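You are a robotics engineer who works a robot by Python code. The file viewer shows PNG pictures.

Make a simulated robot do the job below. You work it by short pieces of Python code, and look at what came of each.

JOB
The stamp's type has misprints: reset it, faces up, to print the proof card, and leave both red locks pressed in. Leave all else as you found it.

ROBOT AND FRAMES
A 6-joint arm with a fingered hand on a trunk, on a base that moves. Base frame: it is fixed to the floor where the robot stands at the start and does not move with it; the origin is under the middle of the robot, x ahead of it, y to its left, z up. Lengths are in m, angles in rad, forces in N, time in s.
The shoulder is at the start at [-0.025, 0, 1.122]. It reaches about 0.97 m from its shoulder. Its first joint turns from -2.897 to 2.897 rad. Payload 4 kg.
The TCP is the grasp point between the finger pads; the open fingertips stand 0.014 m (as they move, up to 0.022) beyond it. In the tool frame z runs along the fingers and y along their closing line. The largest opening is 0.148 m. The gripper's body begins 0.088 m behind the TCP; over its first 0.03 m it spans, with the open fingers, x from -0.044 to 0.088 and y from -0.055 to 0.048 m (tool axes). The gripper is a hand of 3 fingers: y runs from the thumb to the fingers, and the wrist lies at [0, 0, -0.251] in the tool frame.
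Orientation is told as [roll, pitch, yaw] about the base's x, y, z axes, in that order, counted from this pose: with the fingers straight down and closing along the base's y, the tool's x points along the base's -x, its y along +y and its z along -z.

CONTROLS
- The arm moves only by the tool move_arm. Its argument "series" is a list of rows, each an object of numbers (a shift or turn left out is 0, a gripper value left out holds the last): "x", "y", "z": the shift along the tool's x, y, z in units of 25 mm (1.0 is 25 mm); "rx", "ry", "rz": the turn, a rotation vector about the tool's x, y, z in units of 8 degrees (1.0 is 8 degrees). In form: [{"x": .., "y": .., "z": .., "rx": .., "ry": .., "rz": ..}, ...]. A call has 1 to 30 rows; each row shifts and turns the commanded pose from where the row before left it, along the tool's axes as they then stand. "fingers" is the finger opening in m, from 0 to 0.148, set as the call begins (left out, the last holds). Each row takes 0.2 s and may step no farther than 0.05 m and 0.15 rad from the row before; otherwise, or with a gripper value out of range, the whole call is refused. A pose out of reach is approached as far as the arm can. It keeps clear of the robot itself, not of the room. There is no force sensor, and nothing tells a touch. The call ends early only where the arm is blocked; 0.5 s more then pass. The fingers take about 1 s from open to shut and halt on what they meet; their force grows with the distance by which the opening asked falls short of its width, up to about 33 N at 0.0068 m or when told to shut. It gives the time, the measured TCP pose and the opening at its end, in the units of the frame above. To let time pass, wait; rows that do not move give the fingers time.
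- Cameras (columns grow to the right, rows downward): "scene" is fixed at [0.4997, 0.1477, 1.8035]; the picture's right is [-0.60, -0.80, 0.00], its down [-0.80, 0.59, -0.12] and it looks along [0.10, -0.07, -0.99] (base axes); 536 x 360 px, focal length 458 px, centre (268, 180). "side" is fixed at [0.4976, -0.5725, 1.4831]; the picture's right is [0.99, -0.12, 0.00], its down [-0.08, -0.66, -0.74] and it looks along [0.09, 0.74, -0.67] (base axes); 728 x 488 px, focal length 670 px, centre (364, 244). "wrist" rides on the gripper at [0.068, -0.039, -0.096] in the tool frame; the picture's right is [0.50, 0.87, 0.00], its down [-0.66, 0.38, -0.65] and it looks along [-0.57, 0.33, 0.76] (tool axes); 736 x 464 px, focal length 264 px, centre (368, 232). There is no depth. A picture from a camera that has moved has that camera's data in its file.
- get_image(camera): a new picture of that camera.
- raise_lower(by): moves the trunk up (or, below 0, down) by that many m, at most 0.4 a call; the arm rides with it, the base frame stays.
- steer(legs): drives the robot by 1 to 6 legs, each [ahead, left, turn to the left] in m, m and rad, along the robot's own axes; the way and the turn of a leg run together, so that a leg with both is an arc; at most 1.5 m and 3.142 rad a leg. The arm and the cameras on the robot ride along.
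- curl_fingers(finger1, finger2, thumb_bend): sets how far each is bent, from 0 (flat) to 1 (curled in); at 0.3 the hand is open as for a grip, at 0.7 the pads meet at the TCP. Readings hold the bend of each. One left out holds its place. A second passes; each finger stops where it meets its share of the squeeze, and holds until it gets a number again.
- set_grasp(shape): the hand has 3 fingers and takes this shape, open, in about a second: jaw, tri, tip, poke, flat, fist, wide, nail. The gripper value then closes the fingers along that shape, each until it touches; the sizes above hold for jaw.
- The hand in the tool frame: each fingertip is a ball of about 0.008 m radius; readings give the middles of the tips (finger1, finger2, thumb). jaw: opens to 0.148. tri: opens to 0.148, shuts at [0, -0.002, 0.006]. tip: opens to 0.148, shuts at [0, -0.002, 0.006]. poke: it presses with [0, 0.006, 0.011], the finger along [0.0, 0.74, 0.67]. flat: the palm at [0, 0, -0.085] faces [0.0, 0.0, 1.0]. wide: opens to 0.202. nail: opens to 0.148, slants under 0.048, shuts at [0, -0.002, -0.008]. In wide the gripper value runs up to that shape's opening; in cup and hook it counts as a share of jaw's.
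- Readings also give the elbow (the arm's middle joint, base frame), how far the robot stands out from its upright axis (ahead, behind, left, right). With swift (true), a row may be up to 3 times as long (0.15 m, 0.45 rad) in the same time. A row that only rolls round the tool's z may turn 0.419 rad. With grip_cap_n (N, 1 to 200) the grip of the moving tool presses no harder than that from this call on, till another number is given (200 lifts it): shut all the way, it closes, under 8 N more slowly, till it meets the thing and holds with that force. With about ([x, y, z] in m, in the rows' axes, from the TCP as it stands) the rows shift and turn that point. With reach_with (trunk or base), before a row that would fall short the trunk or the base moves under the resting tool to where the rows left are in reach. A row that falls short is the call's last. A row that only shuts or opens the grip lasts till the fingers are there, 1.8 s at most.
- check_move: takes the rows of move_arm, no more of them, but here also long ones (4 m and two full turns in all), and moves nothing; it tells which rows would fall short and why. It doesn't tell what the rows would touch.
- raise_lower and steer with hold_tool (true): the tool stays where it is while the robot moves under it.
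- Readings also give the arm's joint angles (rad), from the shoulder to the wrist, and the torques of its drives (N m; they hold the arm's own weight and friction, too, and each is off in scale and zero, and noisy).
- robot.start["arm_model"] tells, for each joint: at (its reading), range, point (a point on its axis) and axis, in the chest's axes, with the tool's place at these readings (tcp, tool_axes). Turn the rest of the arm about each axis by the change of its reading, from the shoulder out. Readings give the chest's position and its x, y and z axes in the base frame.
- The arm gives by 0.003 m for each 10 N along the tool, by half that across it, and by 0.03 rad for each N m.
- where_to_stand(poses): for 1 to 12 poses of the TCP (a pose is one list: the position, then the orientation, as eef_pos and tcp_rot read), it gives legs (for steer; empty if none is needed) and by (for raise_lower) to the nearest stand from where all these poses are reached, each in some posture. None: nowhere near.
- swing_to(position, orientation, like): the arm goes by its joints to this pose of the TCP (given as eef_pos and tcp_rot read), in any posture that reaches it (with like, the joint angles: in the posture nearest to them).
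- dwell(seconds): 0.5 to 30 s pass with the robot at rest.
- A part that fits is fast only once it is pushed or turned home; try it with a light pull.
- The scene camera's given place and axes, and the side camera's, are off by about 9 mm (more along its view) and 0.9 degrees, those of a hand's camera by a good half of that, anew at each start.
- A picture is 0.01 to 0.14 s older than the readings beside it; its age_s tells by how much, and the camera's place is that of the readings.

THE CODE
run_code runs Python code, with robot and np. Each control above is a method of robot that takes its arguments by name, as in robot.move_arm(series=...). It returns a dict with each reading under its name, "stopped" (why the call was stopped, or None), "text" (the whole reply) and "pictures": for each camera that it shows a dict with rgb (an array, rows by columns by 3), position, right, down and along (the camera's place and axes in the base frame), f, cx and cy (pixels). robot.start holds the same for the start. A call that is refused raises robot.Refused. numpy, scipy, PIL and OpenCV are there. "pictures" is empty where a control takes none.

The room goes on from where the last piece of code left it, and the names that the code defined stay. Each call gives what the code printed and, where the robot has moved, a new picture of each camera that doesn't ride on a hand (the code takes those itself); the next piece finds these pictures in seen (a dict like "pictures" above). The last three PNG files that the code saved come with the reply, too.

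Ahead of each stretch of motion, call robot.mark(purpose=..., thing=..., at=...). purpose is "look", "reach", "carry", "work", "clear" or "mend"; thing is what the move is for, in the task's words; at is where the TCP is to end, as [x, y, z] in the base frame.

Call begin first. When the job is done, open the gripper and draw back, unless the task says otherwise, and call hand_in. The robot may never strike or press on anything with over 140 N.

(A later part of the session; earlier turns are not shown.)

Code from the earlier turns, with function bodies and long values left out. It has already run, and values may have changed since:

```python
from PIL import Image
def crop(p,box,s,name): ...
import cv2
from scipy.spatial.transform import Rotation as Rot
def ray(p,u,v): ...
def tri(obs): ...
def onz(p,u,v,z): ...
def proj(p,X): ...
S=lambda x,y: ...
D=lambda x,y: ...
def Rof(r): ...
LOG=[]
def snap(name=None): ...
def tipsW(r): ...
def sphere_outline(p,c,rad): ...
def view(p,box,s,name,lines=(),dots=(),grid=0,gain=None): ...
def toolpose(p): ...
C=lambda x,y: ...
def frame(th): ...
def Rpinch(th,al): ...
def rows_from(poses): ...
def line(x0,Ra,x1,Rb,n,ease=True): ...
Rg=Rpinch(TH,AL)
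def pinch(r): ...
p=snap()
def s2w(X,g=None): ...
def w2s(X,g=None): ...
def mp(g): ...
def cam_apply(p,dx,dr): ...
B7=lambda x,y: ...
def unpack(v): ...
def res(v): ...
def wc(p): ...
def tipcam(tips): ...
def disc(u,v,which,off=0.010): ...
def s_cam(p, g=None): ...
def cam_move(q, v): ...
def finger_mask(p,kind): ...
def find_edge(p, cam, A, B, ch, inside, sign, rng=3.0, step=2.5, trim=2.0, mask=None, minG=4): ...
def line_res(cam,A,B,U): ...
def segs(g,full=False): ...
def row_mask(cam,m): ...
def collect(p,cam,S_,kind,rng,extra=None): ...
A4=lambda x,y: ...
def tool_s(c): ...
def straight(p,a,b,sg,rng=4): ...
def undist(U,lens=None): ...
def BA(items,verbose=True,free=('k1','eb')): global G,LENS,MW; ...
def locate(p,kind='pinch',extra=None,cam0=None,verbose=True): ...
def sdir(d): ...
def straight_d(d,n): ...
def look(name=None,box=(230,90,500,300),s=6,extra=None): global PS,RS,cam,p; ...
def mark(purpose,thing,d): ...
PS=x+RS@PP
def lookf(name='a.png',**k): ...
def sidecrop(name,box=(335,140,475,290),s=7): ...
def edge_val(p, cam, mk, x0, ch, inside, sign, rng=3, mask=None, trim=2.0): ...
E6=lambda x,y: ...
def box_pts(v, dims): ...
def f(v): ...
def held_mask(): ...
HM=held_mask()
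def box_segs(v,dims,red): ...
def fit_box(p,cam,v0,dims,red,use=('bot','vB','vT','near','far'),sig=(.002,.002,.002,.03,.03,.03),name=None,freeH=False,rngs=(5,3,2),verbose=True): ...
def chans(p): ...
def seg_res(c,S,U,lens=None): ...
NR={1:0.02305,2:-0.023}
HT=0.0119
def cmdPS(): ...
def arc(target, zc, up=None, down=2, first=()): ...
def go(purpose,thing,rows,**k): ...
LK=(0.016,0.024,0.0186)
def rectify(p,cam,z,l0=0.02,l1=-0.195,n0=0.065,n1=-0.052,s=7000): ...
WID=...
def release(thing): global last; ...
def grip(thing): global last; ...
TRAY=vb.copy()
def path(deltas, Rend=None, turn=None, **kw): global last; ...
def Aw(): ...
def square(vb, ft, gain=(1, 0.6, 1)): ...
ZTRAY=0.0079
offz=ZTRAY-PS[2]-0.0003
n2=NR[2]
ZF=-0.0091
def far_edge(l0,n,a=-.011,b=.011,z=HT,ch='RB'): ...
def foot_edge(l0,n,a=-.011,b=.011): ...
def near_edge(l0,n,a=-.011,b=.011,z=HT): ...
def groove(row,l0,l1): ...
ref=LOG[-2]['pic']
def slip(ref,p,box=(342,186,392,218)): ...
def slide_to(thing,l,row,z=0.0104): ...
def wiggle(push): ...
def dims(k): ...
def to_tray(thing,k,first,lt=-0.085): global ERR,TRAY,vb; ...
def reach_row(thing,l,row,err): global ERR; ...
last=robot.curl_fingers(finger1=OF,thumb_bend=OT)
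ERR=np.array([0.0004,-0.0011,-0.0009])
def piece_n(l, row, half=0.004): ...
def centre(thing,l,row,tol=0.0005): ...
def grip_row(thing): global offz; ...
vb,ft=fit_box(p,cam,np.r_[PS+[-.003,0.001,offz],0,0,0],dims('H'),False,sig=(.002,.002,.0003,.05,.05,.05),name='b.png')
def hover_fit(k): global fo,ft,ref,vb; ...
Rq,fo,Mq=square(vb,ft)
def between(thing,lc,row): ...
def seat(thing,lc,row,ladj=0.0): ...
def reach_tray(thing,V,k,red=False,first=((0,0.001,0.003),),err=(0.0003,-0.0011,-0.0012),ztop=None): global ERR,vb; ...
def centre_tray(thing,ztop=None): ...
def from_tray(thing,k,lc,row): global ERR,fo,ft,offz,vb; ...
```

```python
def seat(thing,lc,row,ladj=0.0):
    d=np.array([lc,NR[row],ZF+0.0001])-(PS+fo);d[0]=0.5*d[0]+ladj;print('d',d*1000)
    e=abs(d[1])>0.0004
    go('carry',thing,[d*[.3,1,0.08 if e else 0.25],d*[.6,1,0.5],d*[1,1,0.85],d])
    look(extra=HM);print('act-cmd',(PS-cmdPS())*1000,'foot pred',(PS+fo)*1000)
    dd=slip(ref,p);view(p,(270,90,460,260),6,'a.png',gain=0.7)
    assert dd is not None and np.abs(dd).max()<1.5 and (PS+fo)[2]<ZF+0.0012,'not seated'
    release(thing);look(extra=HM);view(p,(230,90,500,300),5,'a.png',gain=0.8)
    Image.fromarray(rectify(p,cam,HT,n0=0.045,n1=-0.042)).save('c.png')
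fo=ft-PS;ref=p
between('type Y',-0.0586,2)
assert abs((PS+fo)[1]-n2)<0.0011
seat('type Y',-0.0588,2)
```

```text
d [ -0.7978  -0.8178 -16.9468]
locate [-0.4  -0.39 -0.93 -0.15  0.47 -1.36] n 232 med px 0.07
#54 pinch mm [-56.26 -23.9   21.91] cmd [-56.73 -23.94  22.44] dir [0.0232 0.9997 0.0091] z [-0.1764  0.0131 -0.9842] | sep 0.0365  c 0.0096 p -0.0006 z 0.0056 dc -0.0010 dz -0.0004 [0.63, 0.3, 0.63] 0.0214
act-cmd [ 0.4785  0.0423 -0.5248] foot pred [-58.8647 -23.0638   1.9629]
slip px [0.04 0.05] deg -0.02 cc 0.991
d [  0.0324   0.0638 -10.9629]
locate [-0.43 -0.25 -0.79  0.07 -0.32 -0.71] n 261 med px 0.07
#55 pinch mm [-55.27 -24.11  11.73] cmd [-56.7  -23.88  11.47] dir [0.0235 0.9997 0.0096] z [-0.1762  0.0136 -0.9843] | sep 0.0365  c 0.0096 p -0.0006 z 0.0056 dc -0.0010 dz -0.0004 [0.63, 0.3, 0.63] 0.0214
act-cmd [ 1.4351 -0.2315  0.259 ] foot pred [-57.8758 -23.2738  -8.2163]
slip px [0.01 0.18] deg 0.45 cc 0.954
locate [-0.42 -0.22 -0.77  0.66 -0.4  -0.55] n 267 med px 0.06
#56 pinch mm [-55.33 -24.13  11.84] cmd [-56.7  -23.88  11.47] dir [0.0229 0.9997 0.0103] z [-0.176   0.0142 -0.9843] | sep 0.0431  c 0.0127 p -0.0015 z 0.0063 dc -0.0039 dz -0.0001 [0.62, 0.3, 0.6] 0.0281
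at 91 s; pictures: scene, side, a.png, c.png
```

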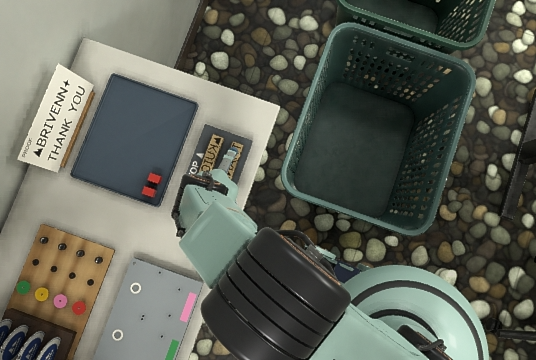

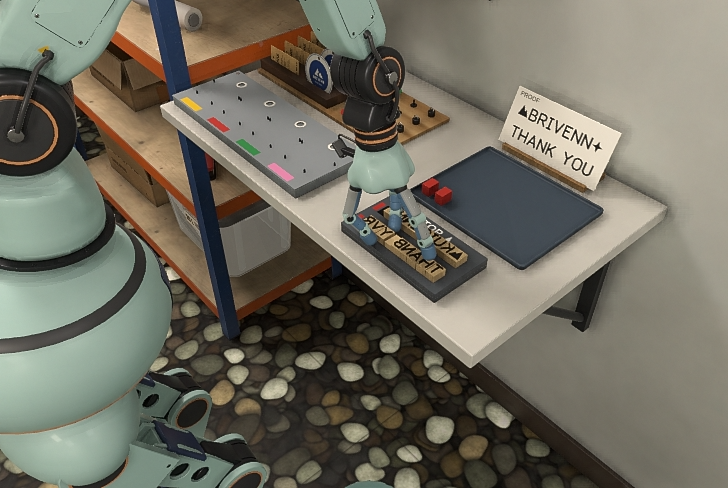

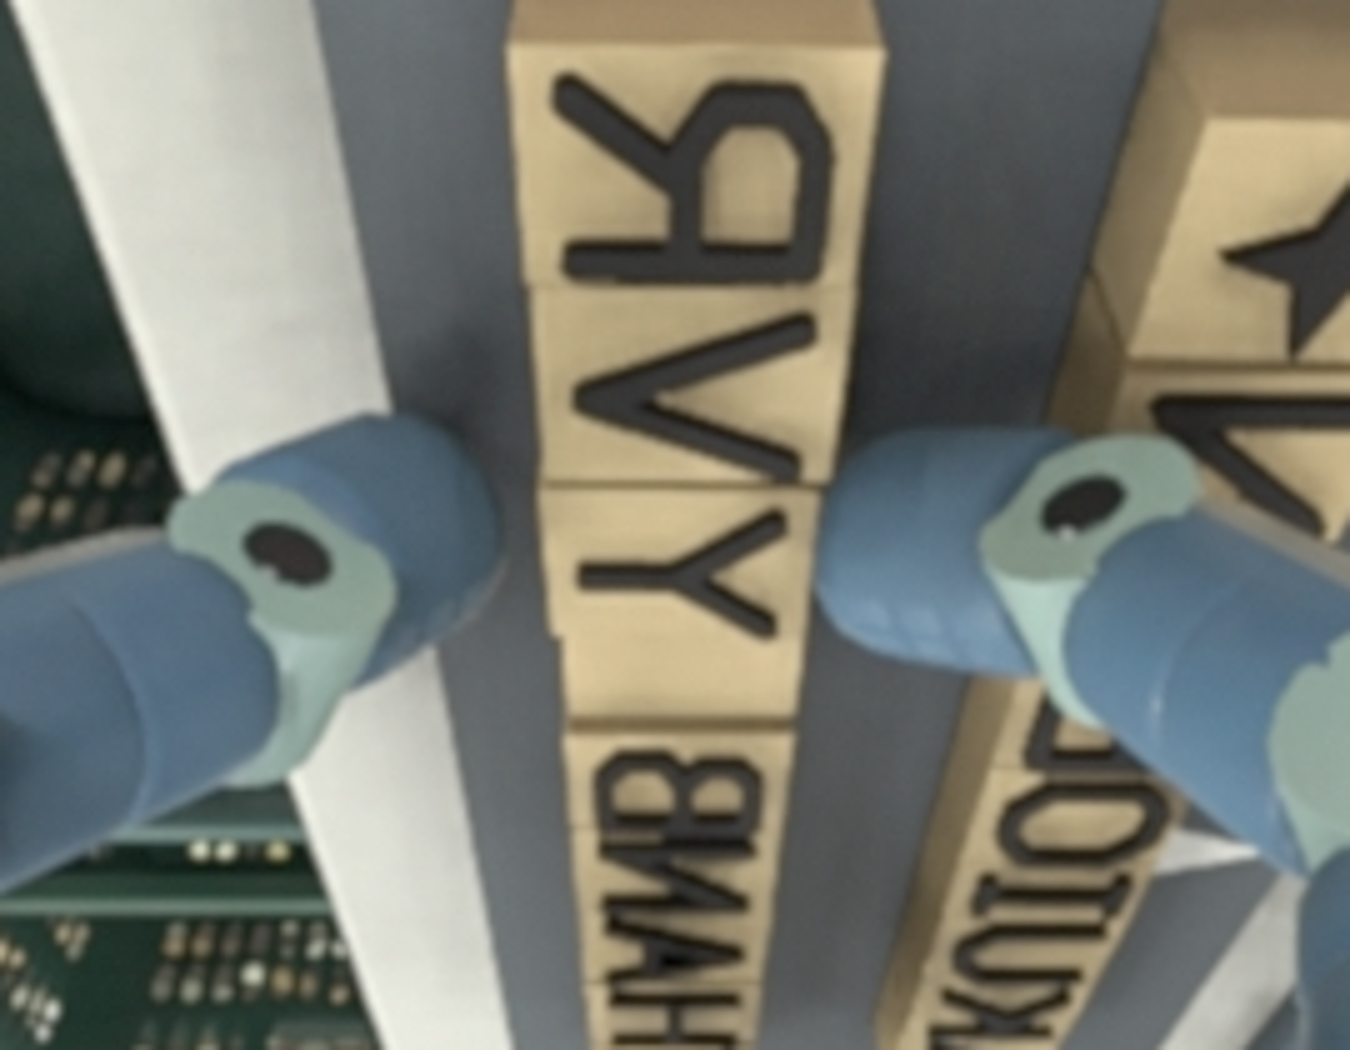

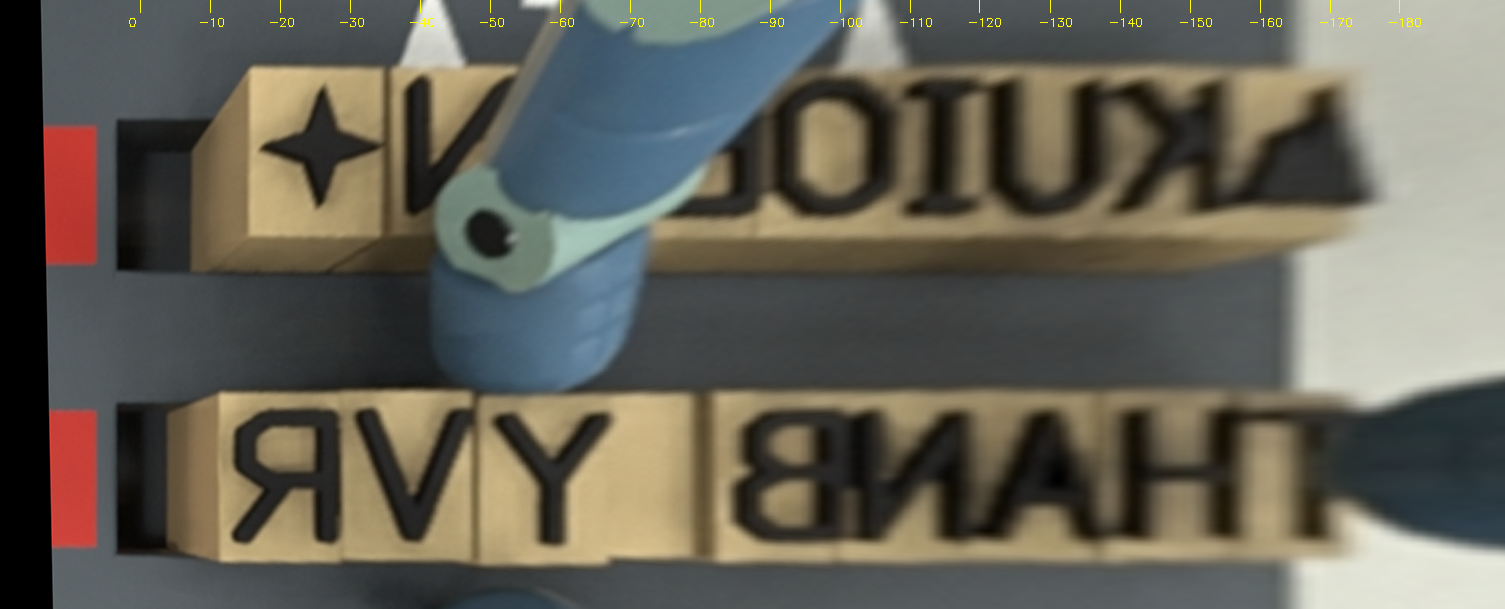

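```python
OF=0.609
def slide_to(thing,l,row,z=0.0104,dn=0.0001):
    d=np.array([l+0.0014,NR[row]+dn,z])-PS;n=int(max(3,np.ceil(abs(d[0])/0.02)+2));t=np.arange(1,n+1)/n
    rows=[np.array([0,d[1],0.003])]+[d*[(0.5-0.5*np.cos(np.pi*min(1,s*n/(n-0.6)))),1,s]+[0,0,0.004*np.cos(np.pi*s/2)] for s in t]
    go('reach',thing,rows,Rend=Rg)
    look(extra=HM);print('act-cmd',(PS-cmdPS())*1000,'off',(np.array([l,NR[row],HT])-PS)*1000)
    view(p,(230,90,500,300),5,'a.png',gain=0.8)
    Image.fromarray(rectify(p,cam,HT,n0=0.045,n1=-0.042)).save('c.png')
WID['V']=0.0188
slide_to('type V',-0.0381,2,dn=0.0003)
print(piece_n(-0.0381,2))
```

```text
locate [-0.54 -1.61 -0.66  0.39  0.15 -3.6 ] n 280 med px 0.12
#57 pinch mm [-38.31 -22.29   9.88] cmd [-38.08 -22.45  10.03] dir [0.0002 1.     0.0024] z [-0.1731  0.0024 -0.9849] | sep 0.0436  c 0.0125 p -0.0011 z 0.0057 dc 0.0003 dz -0.0001 [0.62, 0.3, 0.6] 0.0287
act-cmd [-0.2312  0.1661 -0.1569] off [ 0.2078 -0.7131  2.0223]
piece n (np.float64(-35.01), 9) (np.float64(-10.64), 9)
-0.022824999999999998
at 92 s; pictures: scene, side, a.png, c.png
```

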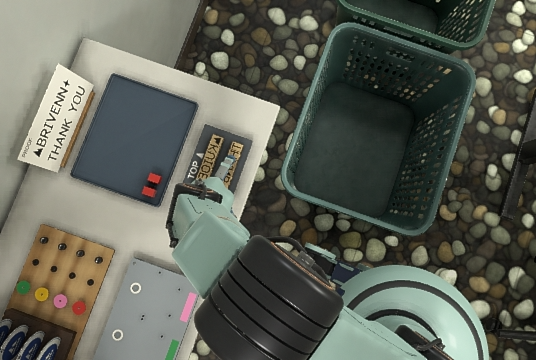

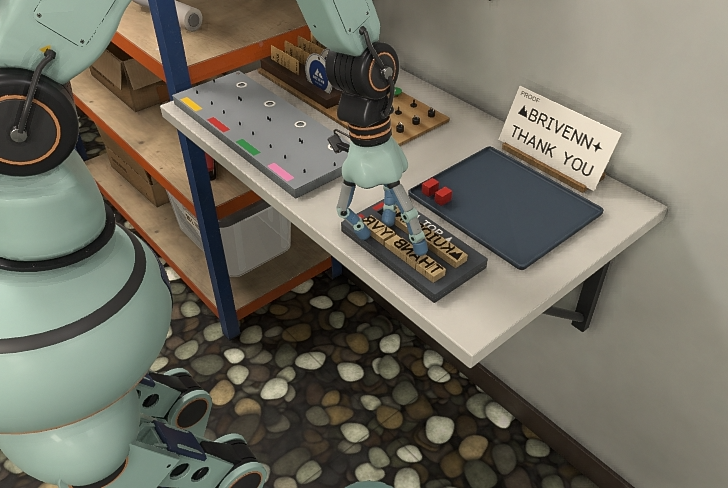

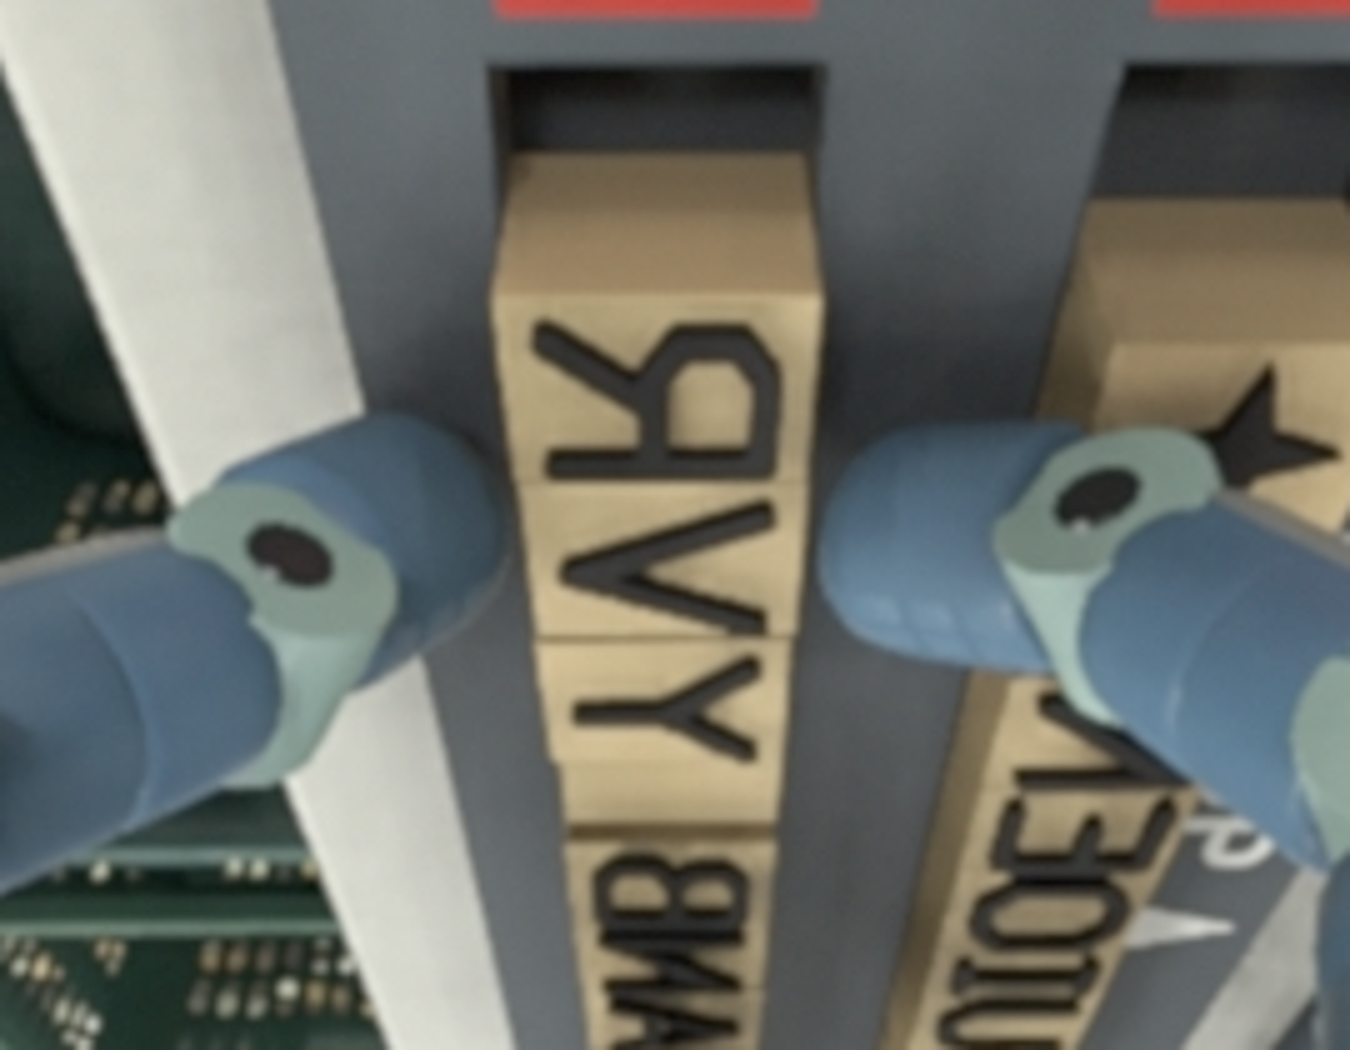

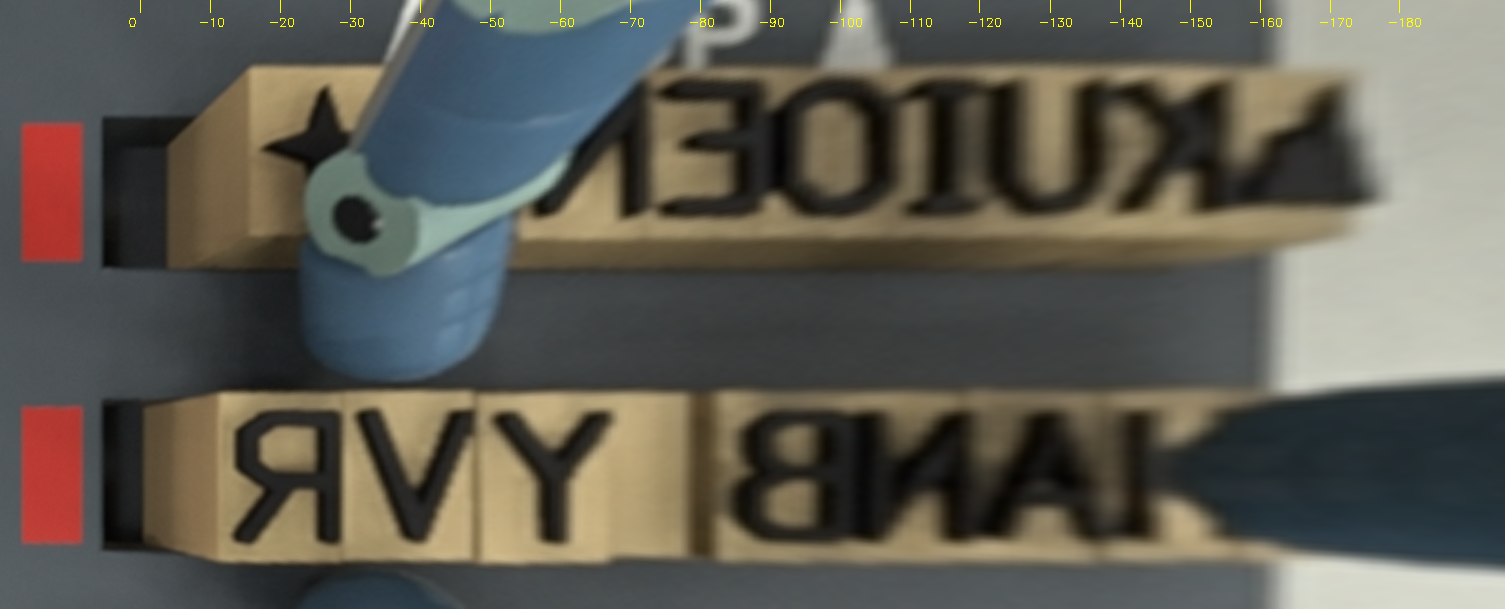

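```python
def to_tray(thing,k,first,lt=-0.085):
    global ERR,TRAY,vb
    ERR=np.array([0.0001,-0.0010,-0.0011])
    rows=arc(np.array([lt+0.0025,0.1220,ZTRAY-offz+0.0001]),0.039,down=3,first=first)
    go('carry',thing,rows)
    look(extra=HM);print('act-cmd',(PS-cmdPS())*1000)
    assert 0.019<last['gripper_width']<0.0235
    vb,ft=fit_box(p,cam,np.r_[PS+[-.0025,0.0005,offz],0,0,0],dims(k),False,sig=(.002,.002,.001,.05,.05,.05),name='b.png');print('off',(vb[:3]-PS)*1000,offz)
    assert abs(vb[2]-ZTRAY)<0.002 and np.abs(vb[3:]).max()<0.12
    release(thing);look(extra=HM)
    vb,ft=fit_box(p,cam,np.r_[vb[:3],0,0,vb[5]],dims(k),False,use=('bot','vB','vT','near','far','tB','tT'),sig=(.003,.003,.003,.003,.003,.05),name='b.png')
    TRAY=vb.copy()
grip_row('type V');view(p,(230,90,500,300),4,'a.png',gain=0.8)
to_tray('type V','V',wiggle(-0.0022))
sidecrop('c.png',box=(330,160,500,300),s=7)
```

```text
locate [-0.48 -1.65 -0.64  0.1   0.13 -3.76] n 279 med px 0.11
#58 pinch mm [-38.17 -23.02  10.07] cmd [-38.08 -22.45  10.03] dir [0.0004 1.     0.0009] z [-0.1727  0.0009 -0.985 ] | sep 0.0363  c 0.0108 p 0.0011 z 0.0052 dc 0.0011 dz -0.0019 [0.63, 0.3, 0.63] 0.0217
locate [-0.42  1.4  -0.89  0.24  3.54  4.12] n 71 med px 0.13
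#59 pinch mm [-83.96 121.86   6.15] cmd [-82.6  123.     7.47] dir [-0.0047  1.      0.002 ] z [-0.1767  0.0011 -0.9843] | sep 0.0353  c 0.0108 p -0.0001 z 0.0063 dc -0.0001 dz 0.0003 [0.63, 0.3, 0.63] 0.0211
act-cmd [-1.3621 -1.1431 -1.3183]
Traceback (most recent call last):
  File "code58", line 15, in <module>
    to_tray('type V','V',wiggle(-0.0022))
    ~~~~~~~^^^^^^^^^^^^^^^^^^^^^^^^^^^^^^
  File "code58", line 9, in to_tray
    vb,ft=fit_box(p,cam,np.r_[PS+[-.0025,0.0005,offz],0,0,0],dims(k),False,sig=(.002,.002,.001,.05,.05,.05),name='b.png');print('off',(vb[:3]-PS)*1000,offz)
          ~~~~~~~^^^^^^^^^^^^^^^^^^^^^^^^^^^^^^^^^^^^^^^^^^^^^^^^^^^^^^^^^^^^^^^^^^^^^^^^^^^^^^^^^^^^^^^^^^^^^^^^^^^^^^^^
  File "code25", line 20, in fit_box
    s=least_squares(f,v,x_scale=.001);v=s.x
  File "code25", line 19, in f
    return np.r_[np.concatenate(r),(v-pr)/sg]
                 ~~~~~~~~~~~~~~^^^
ValueError: need at least one array to concatenate
at 97 s; pictures: scene, side, a.png
```

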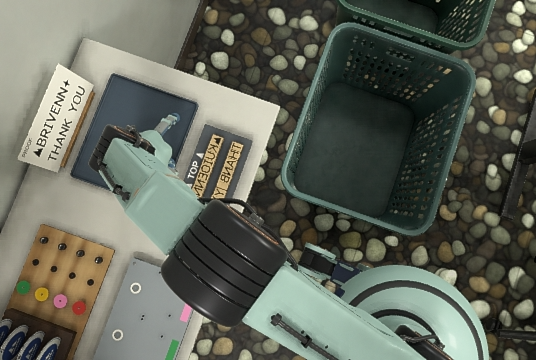

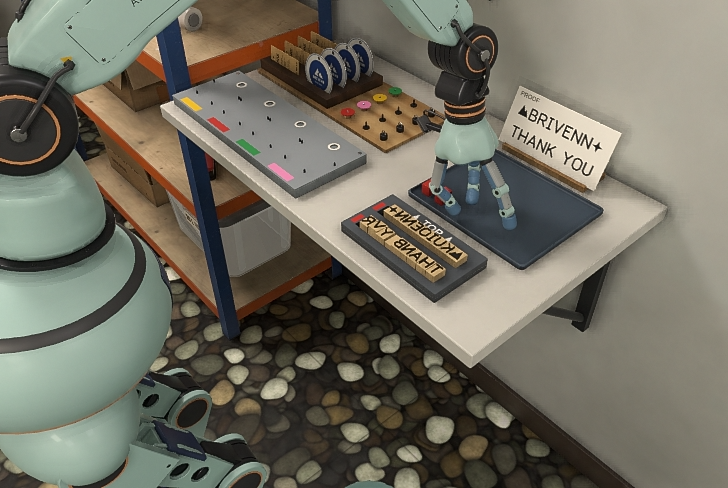

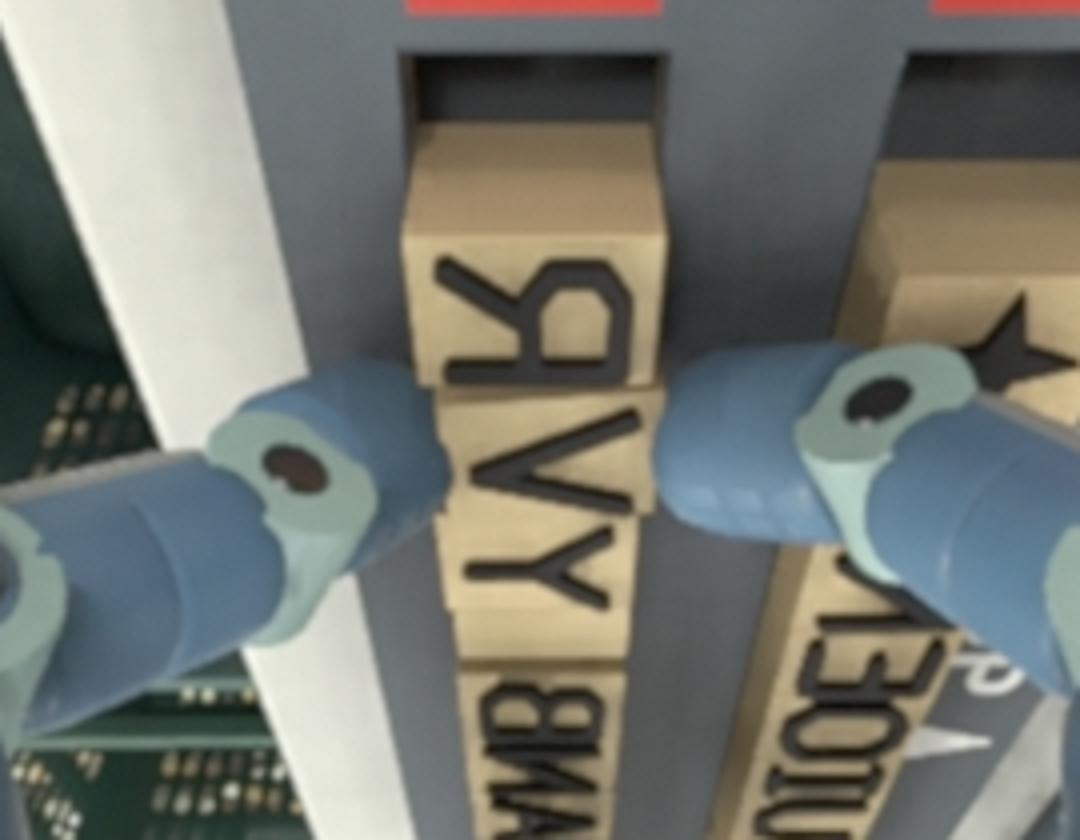

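```python
sidecrop('c.png',box=(330,180,460,290),s=9)
Image.fromarray(p['rgb']).resize((1472,928),Image.LANCZOS).save('b.png')
def fingers_px(p):
    # the two last-joint discs and the tips' inner edges in the wrist picture
    Y=p['rgb'].astype(float).mean(2);out=[]
    for (u0,u1,v0,v1) in ((272,322,188,216),(424,470,176,204)):
        a=p['rgb'][v0:v1,u0:u1].astype(float);m=((a.max(2)<75)&(a[...,2]-a[...,0]<12)).astype(np.uint8)
        n,lab,st,ce=cv2.connectedComponentsWithStats(m)
        ok=[i for i in range(1,n) if 60<st[i,4]<260 and st[i,0]>0 and st[i,1]>0 and st[i,0]+st[i,2]<u1-u0]
        out.append(ce[max(ok,key=lambda i:st[i,4])]+[u0+.5,v0+.5] if ok else np.array([np.nan,np.nan]))
    return np.round(np.concatenate(out),1)
for i in (6,9,14,15,16,19,20,21,24,25,26,30,31,32,37,38,39,41,42,43,44,45,46,51,52,53,55,56,57,58,59): print(i,fingers_px(LOG[i]['pic']),LOG[i]['r']['gripper_width'],LOG[i]['r']['fingertips'][0],LOG[i]['r']['fingertips'][2])
```

```text
6 [288.5 201.1 455.2 187.2] 0.0309 [0.0225, 0.0126, 0.0068] [-0.0002, -0.026, 0.006]
9 [303.4 205.8 437.9 194.1] 0.0208 [0.0178, 0.0104, 0.0079] [-0.0008, -0.021, 0.0079]
14 [287.2 200.9 456.2 186.6] 0.031 [0.0228, 0.0135, 0.0057] [-0.0003, -0.0271, 0.0061]
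15 [301.9 205.9 439.  194. ] 0.0204 [0.0177, 0.0097, 0.0059] [0.0002, -0.0215, 0.006]
16 [302.8 205.3 440.  188.5] 0.0211 [0.0195, 0.0102, 0.0082] [-0.0003, -0.021, 0.0074]
19 [293.7 202.9 450.5 189.3] 0.0272 [0.0216, 0.0115, 0.0057] [-0.0002, -0.0239, 0.0063]
20 [296.5 204.7 441.1 192.5] 0.0225 [0.0183, 0.0094, 0.0065] [-0.0001, -0.0235, 0.0068]
21 [299.2 204.7 442.2 190.7] 0.0227 [0.0185, 0.0101, 0.0057] [0.0001, -0.0215, 0.0058]
24 [287.6 200.9 455.9 186.5] 0.0314 [0.0233, 0.0134, 0.0057] [-0.0003, -0.0272, 0.0059]
25 [298.7 204.7 446.8 188. ] 0.0235 [0.0203, 0.0103, 0.0054] [-0.0003, -0.0222, 0.007]
26 [299.4 204.9 445.5 187.7] 0.0234 [0.0206, 0.0097, 0.0062] [-0.0003, -0.0222, 0.007]
30 [288.5 200.9 450.8 187.4] 0.0292 [0.0219, 0.0125, 0.0063] [0.0002, -0.0266, 0.0058]
31 [296.6 204.  443.9 192. ] 0.0241 [0.0192, 0.011, 0.0059] [-0.0004, -0.0227, 0.0056]
32 [296.4 203.9 443.8 192.1] 0.0241 [0.0192, 0.011, 0.0059] [-0.0004, -0.0227, 0.0056]
37 [289.1 201.1 450.6 188.4] 0.0291 [0.0217, 0.0116, 0.0063] [-0.0001, -0.0262, 0.0059]
38 [302.6 207.  443.  193.3] 0.0214 [0.0185, 0.0105, 0.0053] [-0.0001, -0.0199, 0.0053]
39 [302.5 207.1 443.1 195.4] 0.021 [0.017, 0.0117, 0.0046] [-0.0001, -0.0199, 0.0053]
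41 [286.5 200.7 451.5 188.7] 0.0302 [0.0208, 0.013, 0.0063] [-0.0007, -0.0267, 0.0065]
42 [295.3 203.9 443.8 191.6] 0.0244 [0.0186, 0.0107, 0.0061] [0.0002, -0.0231, 0.0055]
43 [297.2 204.8 440.4 192.6] 0.0222 [0.0179, 0.0106, 0.0061] [0.0005, -0.022, 0.0064]
44 [287.8 201.1 449.5 189.1] 0.0291 [0.0202, 0.0117, 0.0059] [-0.0002, -0.0257, 0.0054]
45 [304.5 205.9 442.2 193.7] 0.0212 [0.018, 0.0126, 0.0068] [0.0001, -0.0205, 0.0073]
46 [303.1 205.9 441.2 193.3] 0.0211 [0.0184, 0.0106, 0.0058] [0.0011, -0.0218, 0.0063]
51 [287.4 200.5 451.  188.4] 0.0294 [0.021, 0.0123, 0.0062] [0.0, -0.0274, 0.0058]
52 [302.2 206.2 441.  194.4] 0.0212 [0.0169, 0.0111, 0.0076] [-0.0007, -0.0214, 0.0058]
53 [302.  206.1 440.7 194.6] 0.0214 [0.0167, 0.0107, 0.0054] [-0.0007, -0.0214, 0.0058]
55 [302.  206.1 440.8 194.6] 0.0214 [0.0167, 0.0107, 0.0054] [-0.0007, -0.0214, 0.0058]
56 [287.8 200.7 446.6 190.7] 0.0281 [0.0194, 0.012, 0.0062] [0.0012, -0.0273, 0.0063]
57 [288.2 200.9 449.5 189.2] 0.0287 [0.0213, 0.0116, 0.0057] [-0.0008, -0.026, 0.0058]
58 [304.1 207.1 449.5 189.9] 0.0217 [0.0195, 0.011, 0.0043] [0.0004, -0.0199, 0.0062]
59 [301.8 205.5 441.4 192.3] 0.0211 [0.018, 0.0098, 0.0065] [0.0005, -0.0208, 0.0062]
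at 97 s; pictures: c.png, b.png
```

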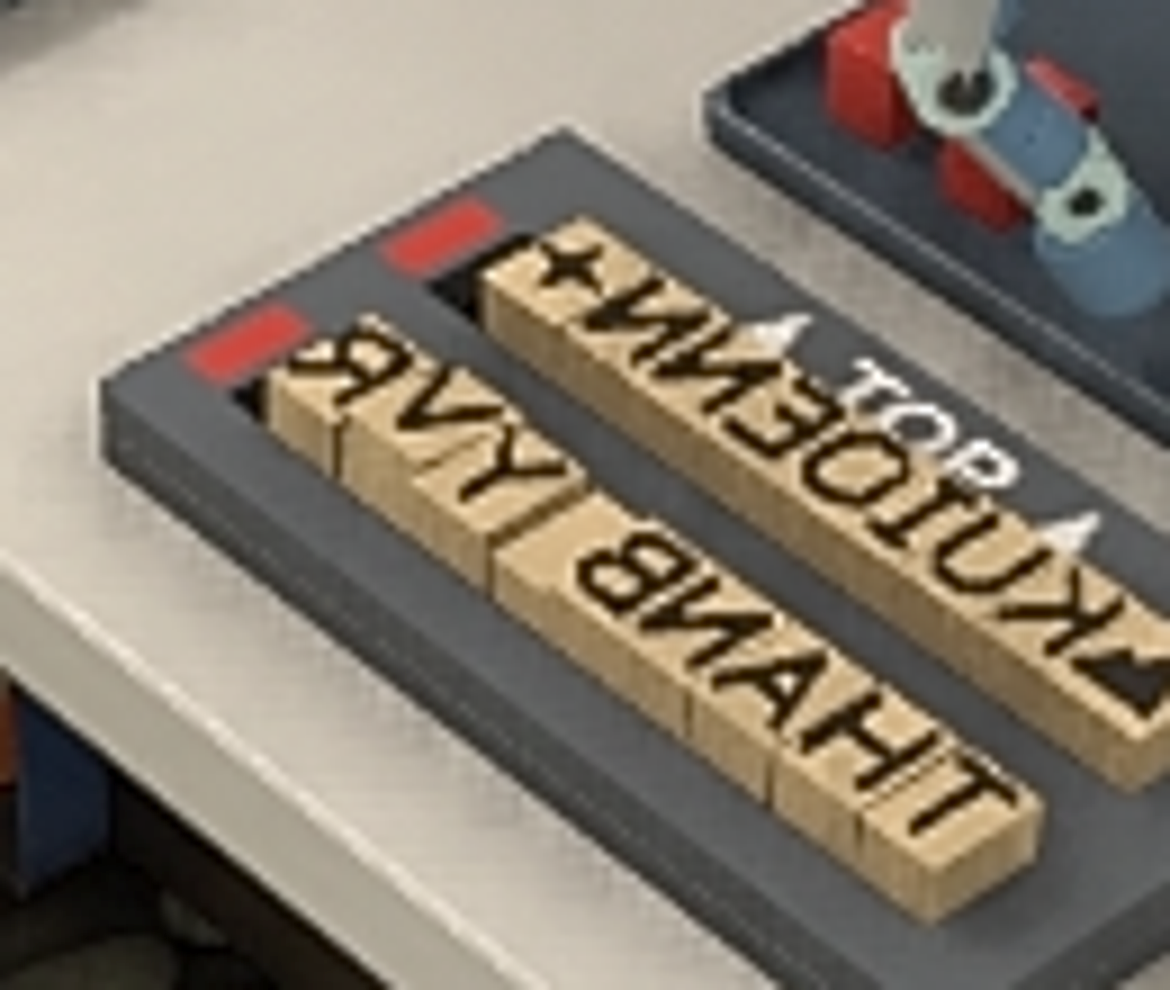

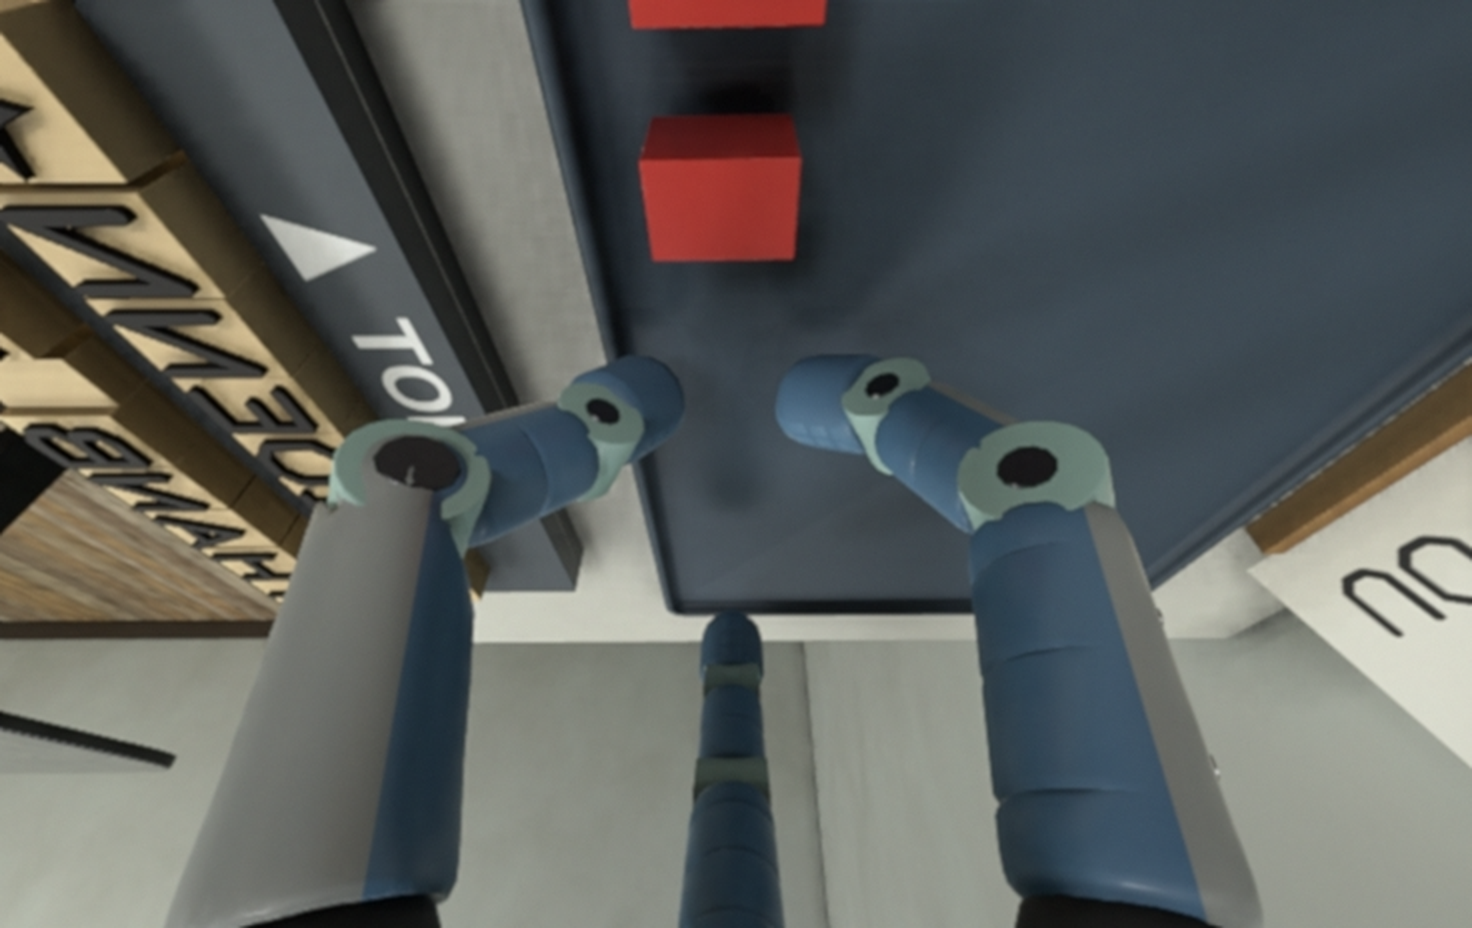

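```python
OF,OT,BF,BT=0.605,0.605,0.635,0.635
PM=0.0006
def reach_row(thing,l,row,err,purpose='reach',first=()):
    global ERR
    ERR=np.array(err)
    go(purpose,thing,arc([l+0.0014,NR[row]-PM-(0.0002 if row==2 else 0),0.0106],0.026,down=3,first=first),Rend=Rg,turn=(2,5))
    look(extra=HM);print('act-cmd',(PS-cmdPS())*1000,'off',(np.array([l,NR[row],HT])-PS)*1000,fingers_px(p))
    view(p,(230,90,500,300),5,'a.png',gain=0.8)
    Image.fromarray(rectify(p,cam,HT,n0=0.045,n1=-0.042)).save('c.png')
def centre(thing,l,row,tol=0.0005):
    d=np.array([l+0.0014,NR[row]-PM,0.0104])-PS
    if abs(d[1])>tol or abs(d[0])>0.0017 or abs(d[2])>0.0012: go('reach',thing,[d]);print('centred by',d*1000)
def grip_row(thing):
    global offz
    grip(thing);look(extra=HM);offz=HT-PS[2]-0.0002;f=fingers_px(p);print(f)
    view(p,(230,90,500,300),5,'a.png',gain=0.8)
    assert 0.019<last['gripper_width']<0.0228 and f[0]>300.5 and f[2]<445,'doubtful grip'
mark('mend','type V',np.zeros(3));last=robot.curl_fingers(finger1=OF,thumb_bend=OT)
reach_row('type V',-0.0397,2,[0.0005,-0.0003,-0.0007],purpose='mend')
```

```text
locate [-0.79 -1.38 -0.78  1.39 -1.25 -0.15] n 280 med px 0.12
#60 pinch mm [-37.66 -24.87   9.95] cmd [-38.8 -23.5  11.3] dir [-0.0001  1.      0.0022] z [-0.173   0.0021 -0.9849] | sep 0.0446  c 0.0130 p -0.0001 z 0.0061 dc 0.0016 dz 0.0004 [0.6, 0.3, 0.61] 0.0306
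act-cmd [ 1.1439 -1.3725 -1.3519] off [-2.0439  1.8725  1.9519] [290.3 201.2 455.1 186.9]
at 100 s; pictures: scene, side, a.png, c.png
```

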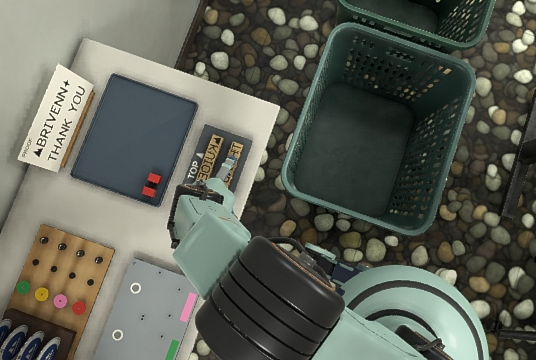

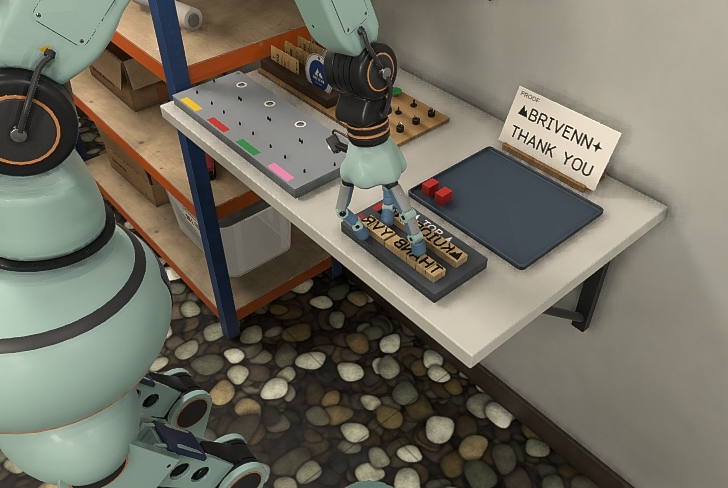

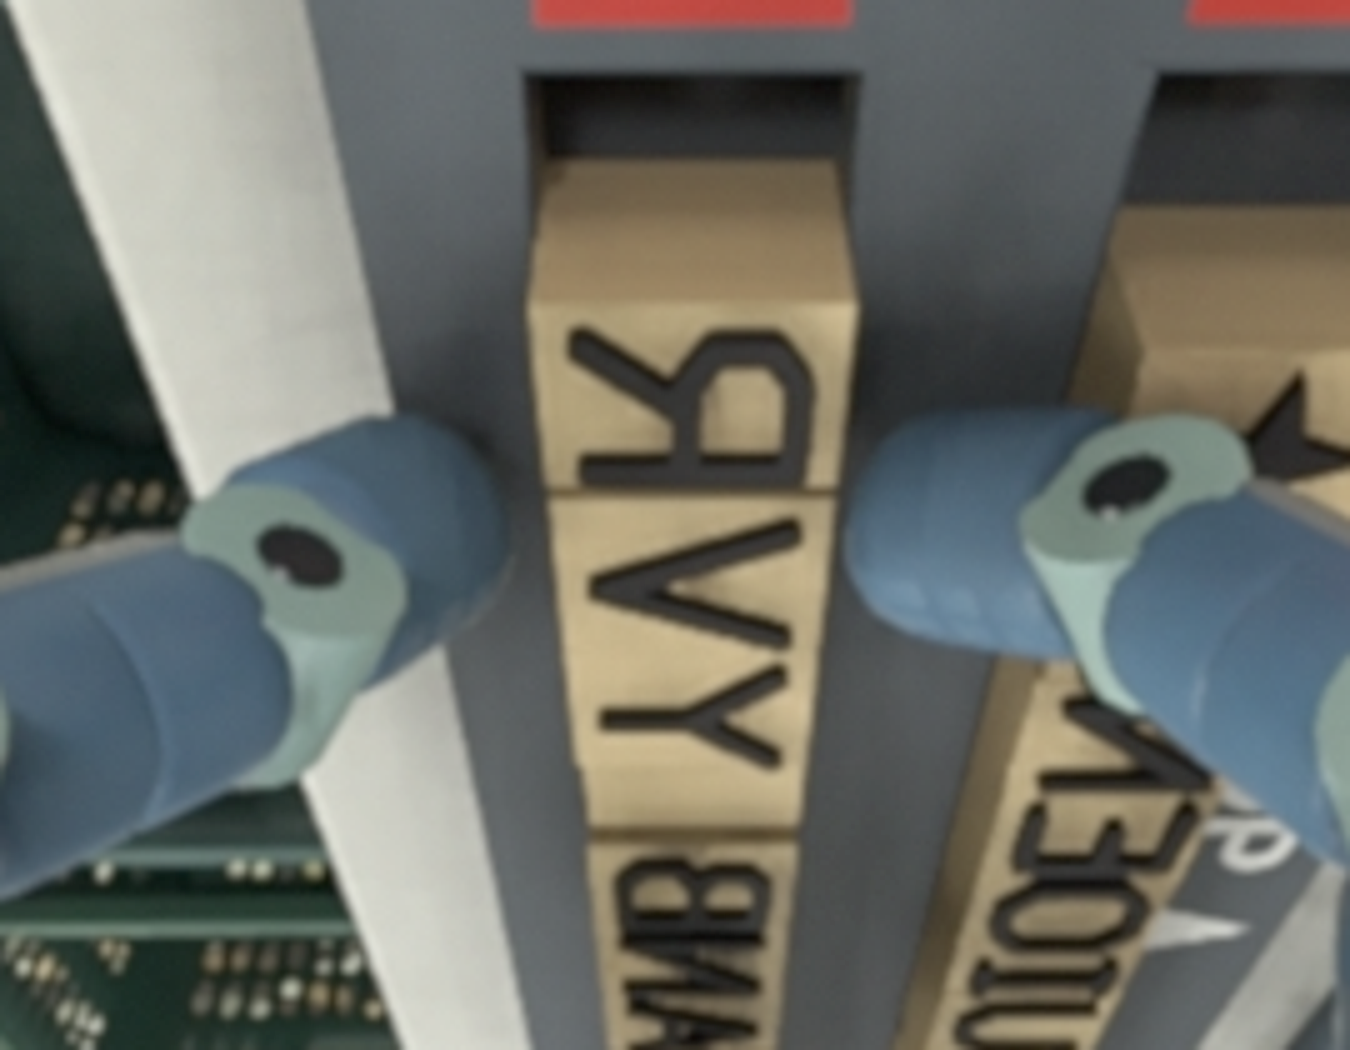

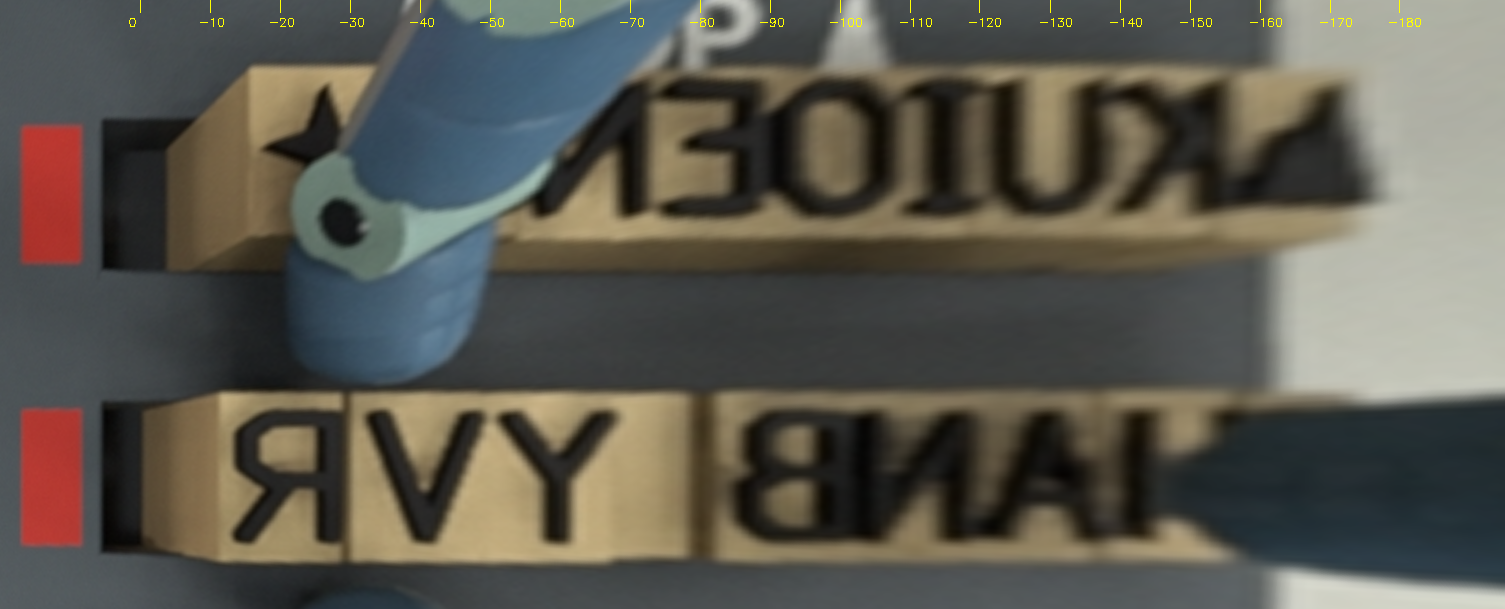

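```python
centre('type V',-0.0395,2)
grip_row('type V')
```

```text
centred by [-0.4439  1.2725  0.4519]
locate [-0.19 -0.47  0.13  1.43 -1.28  0.27] n 279 med px 0.13
#61 pinch mm [-38.32 -23.44  11.04] cmd [-39.24 -22.23  11.75] dir [0.0005 1.     0.0021] z [-0.1728  0.0022 -0.9849] | sep 0.0376  c 0.0107 p 0.0002 z 0.0056 dc -0.0008 dz 0.0014 [0.63, 0.3, 0.62] 0.0215
[300.5 206.6 442.7 192.9]
Traceback (most recent call last):
  File "code61", line 3, in <module>
    grip_row('type V')
    ~~~~~~~~^^^^^^^^^^
  File "code60", line 18, in grip_row
    assert 0.019<last['gripper_width']<0.0228 and f[0]>300.5 and f[2]<445,'doubtful grip'
           ^^^^^^^^^^^^^^^^^^^^^^^^^^^^^^^^^^^^^^^^^^^^^^^^^^^^^^^^^^^^^^
AssertionError: doubtful grip
at 102 s; pictures: scene, side, a.png
```

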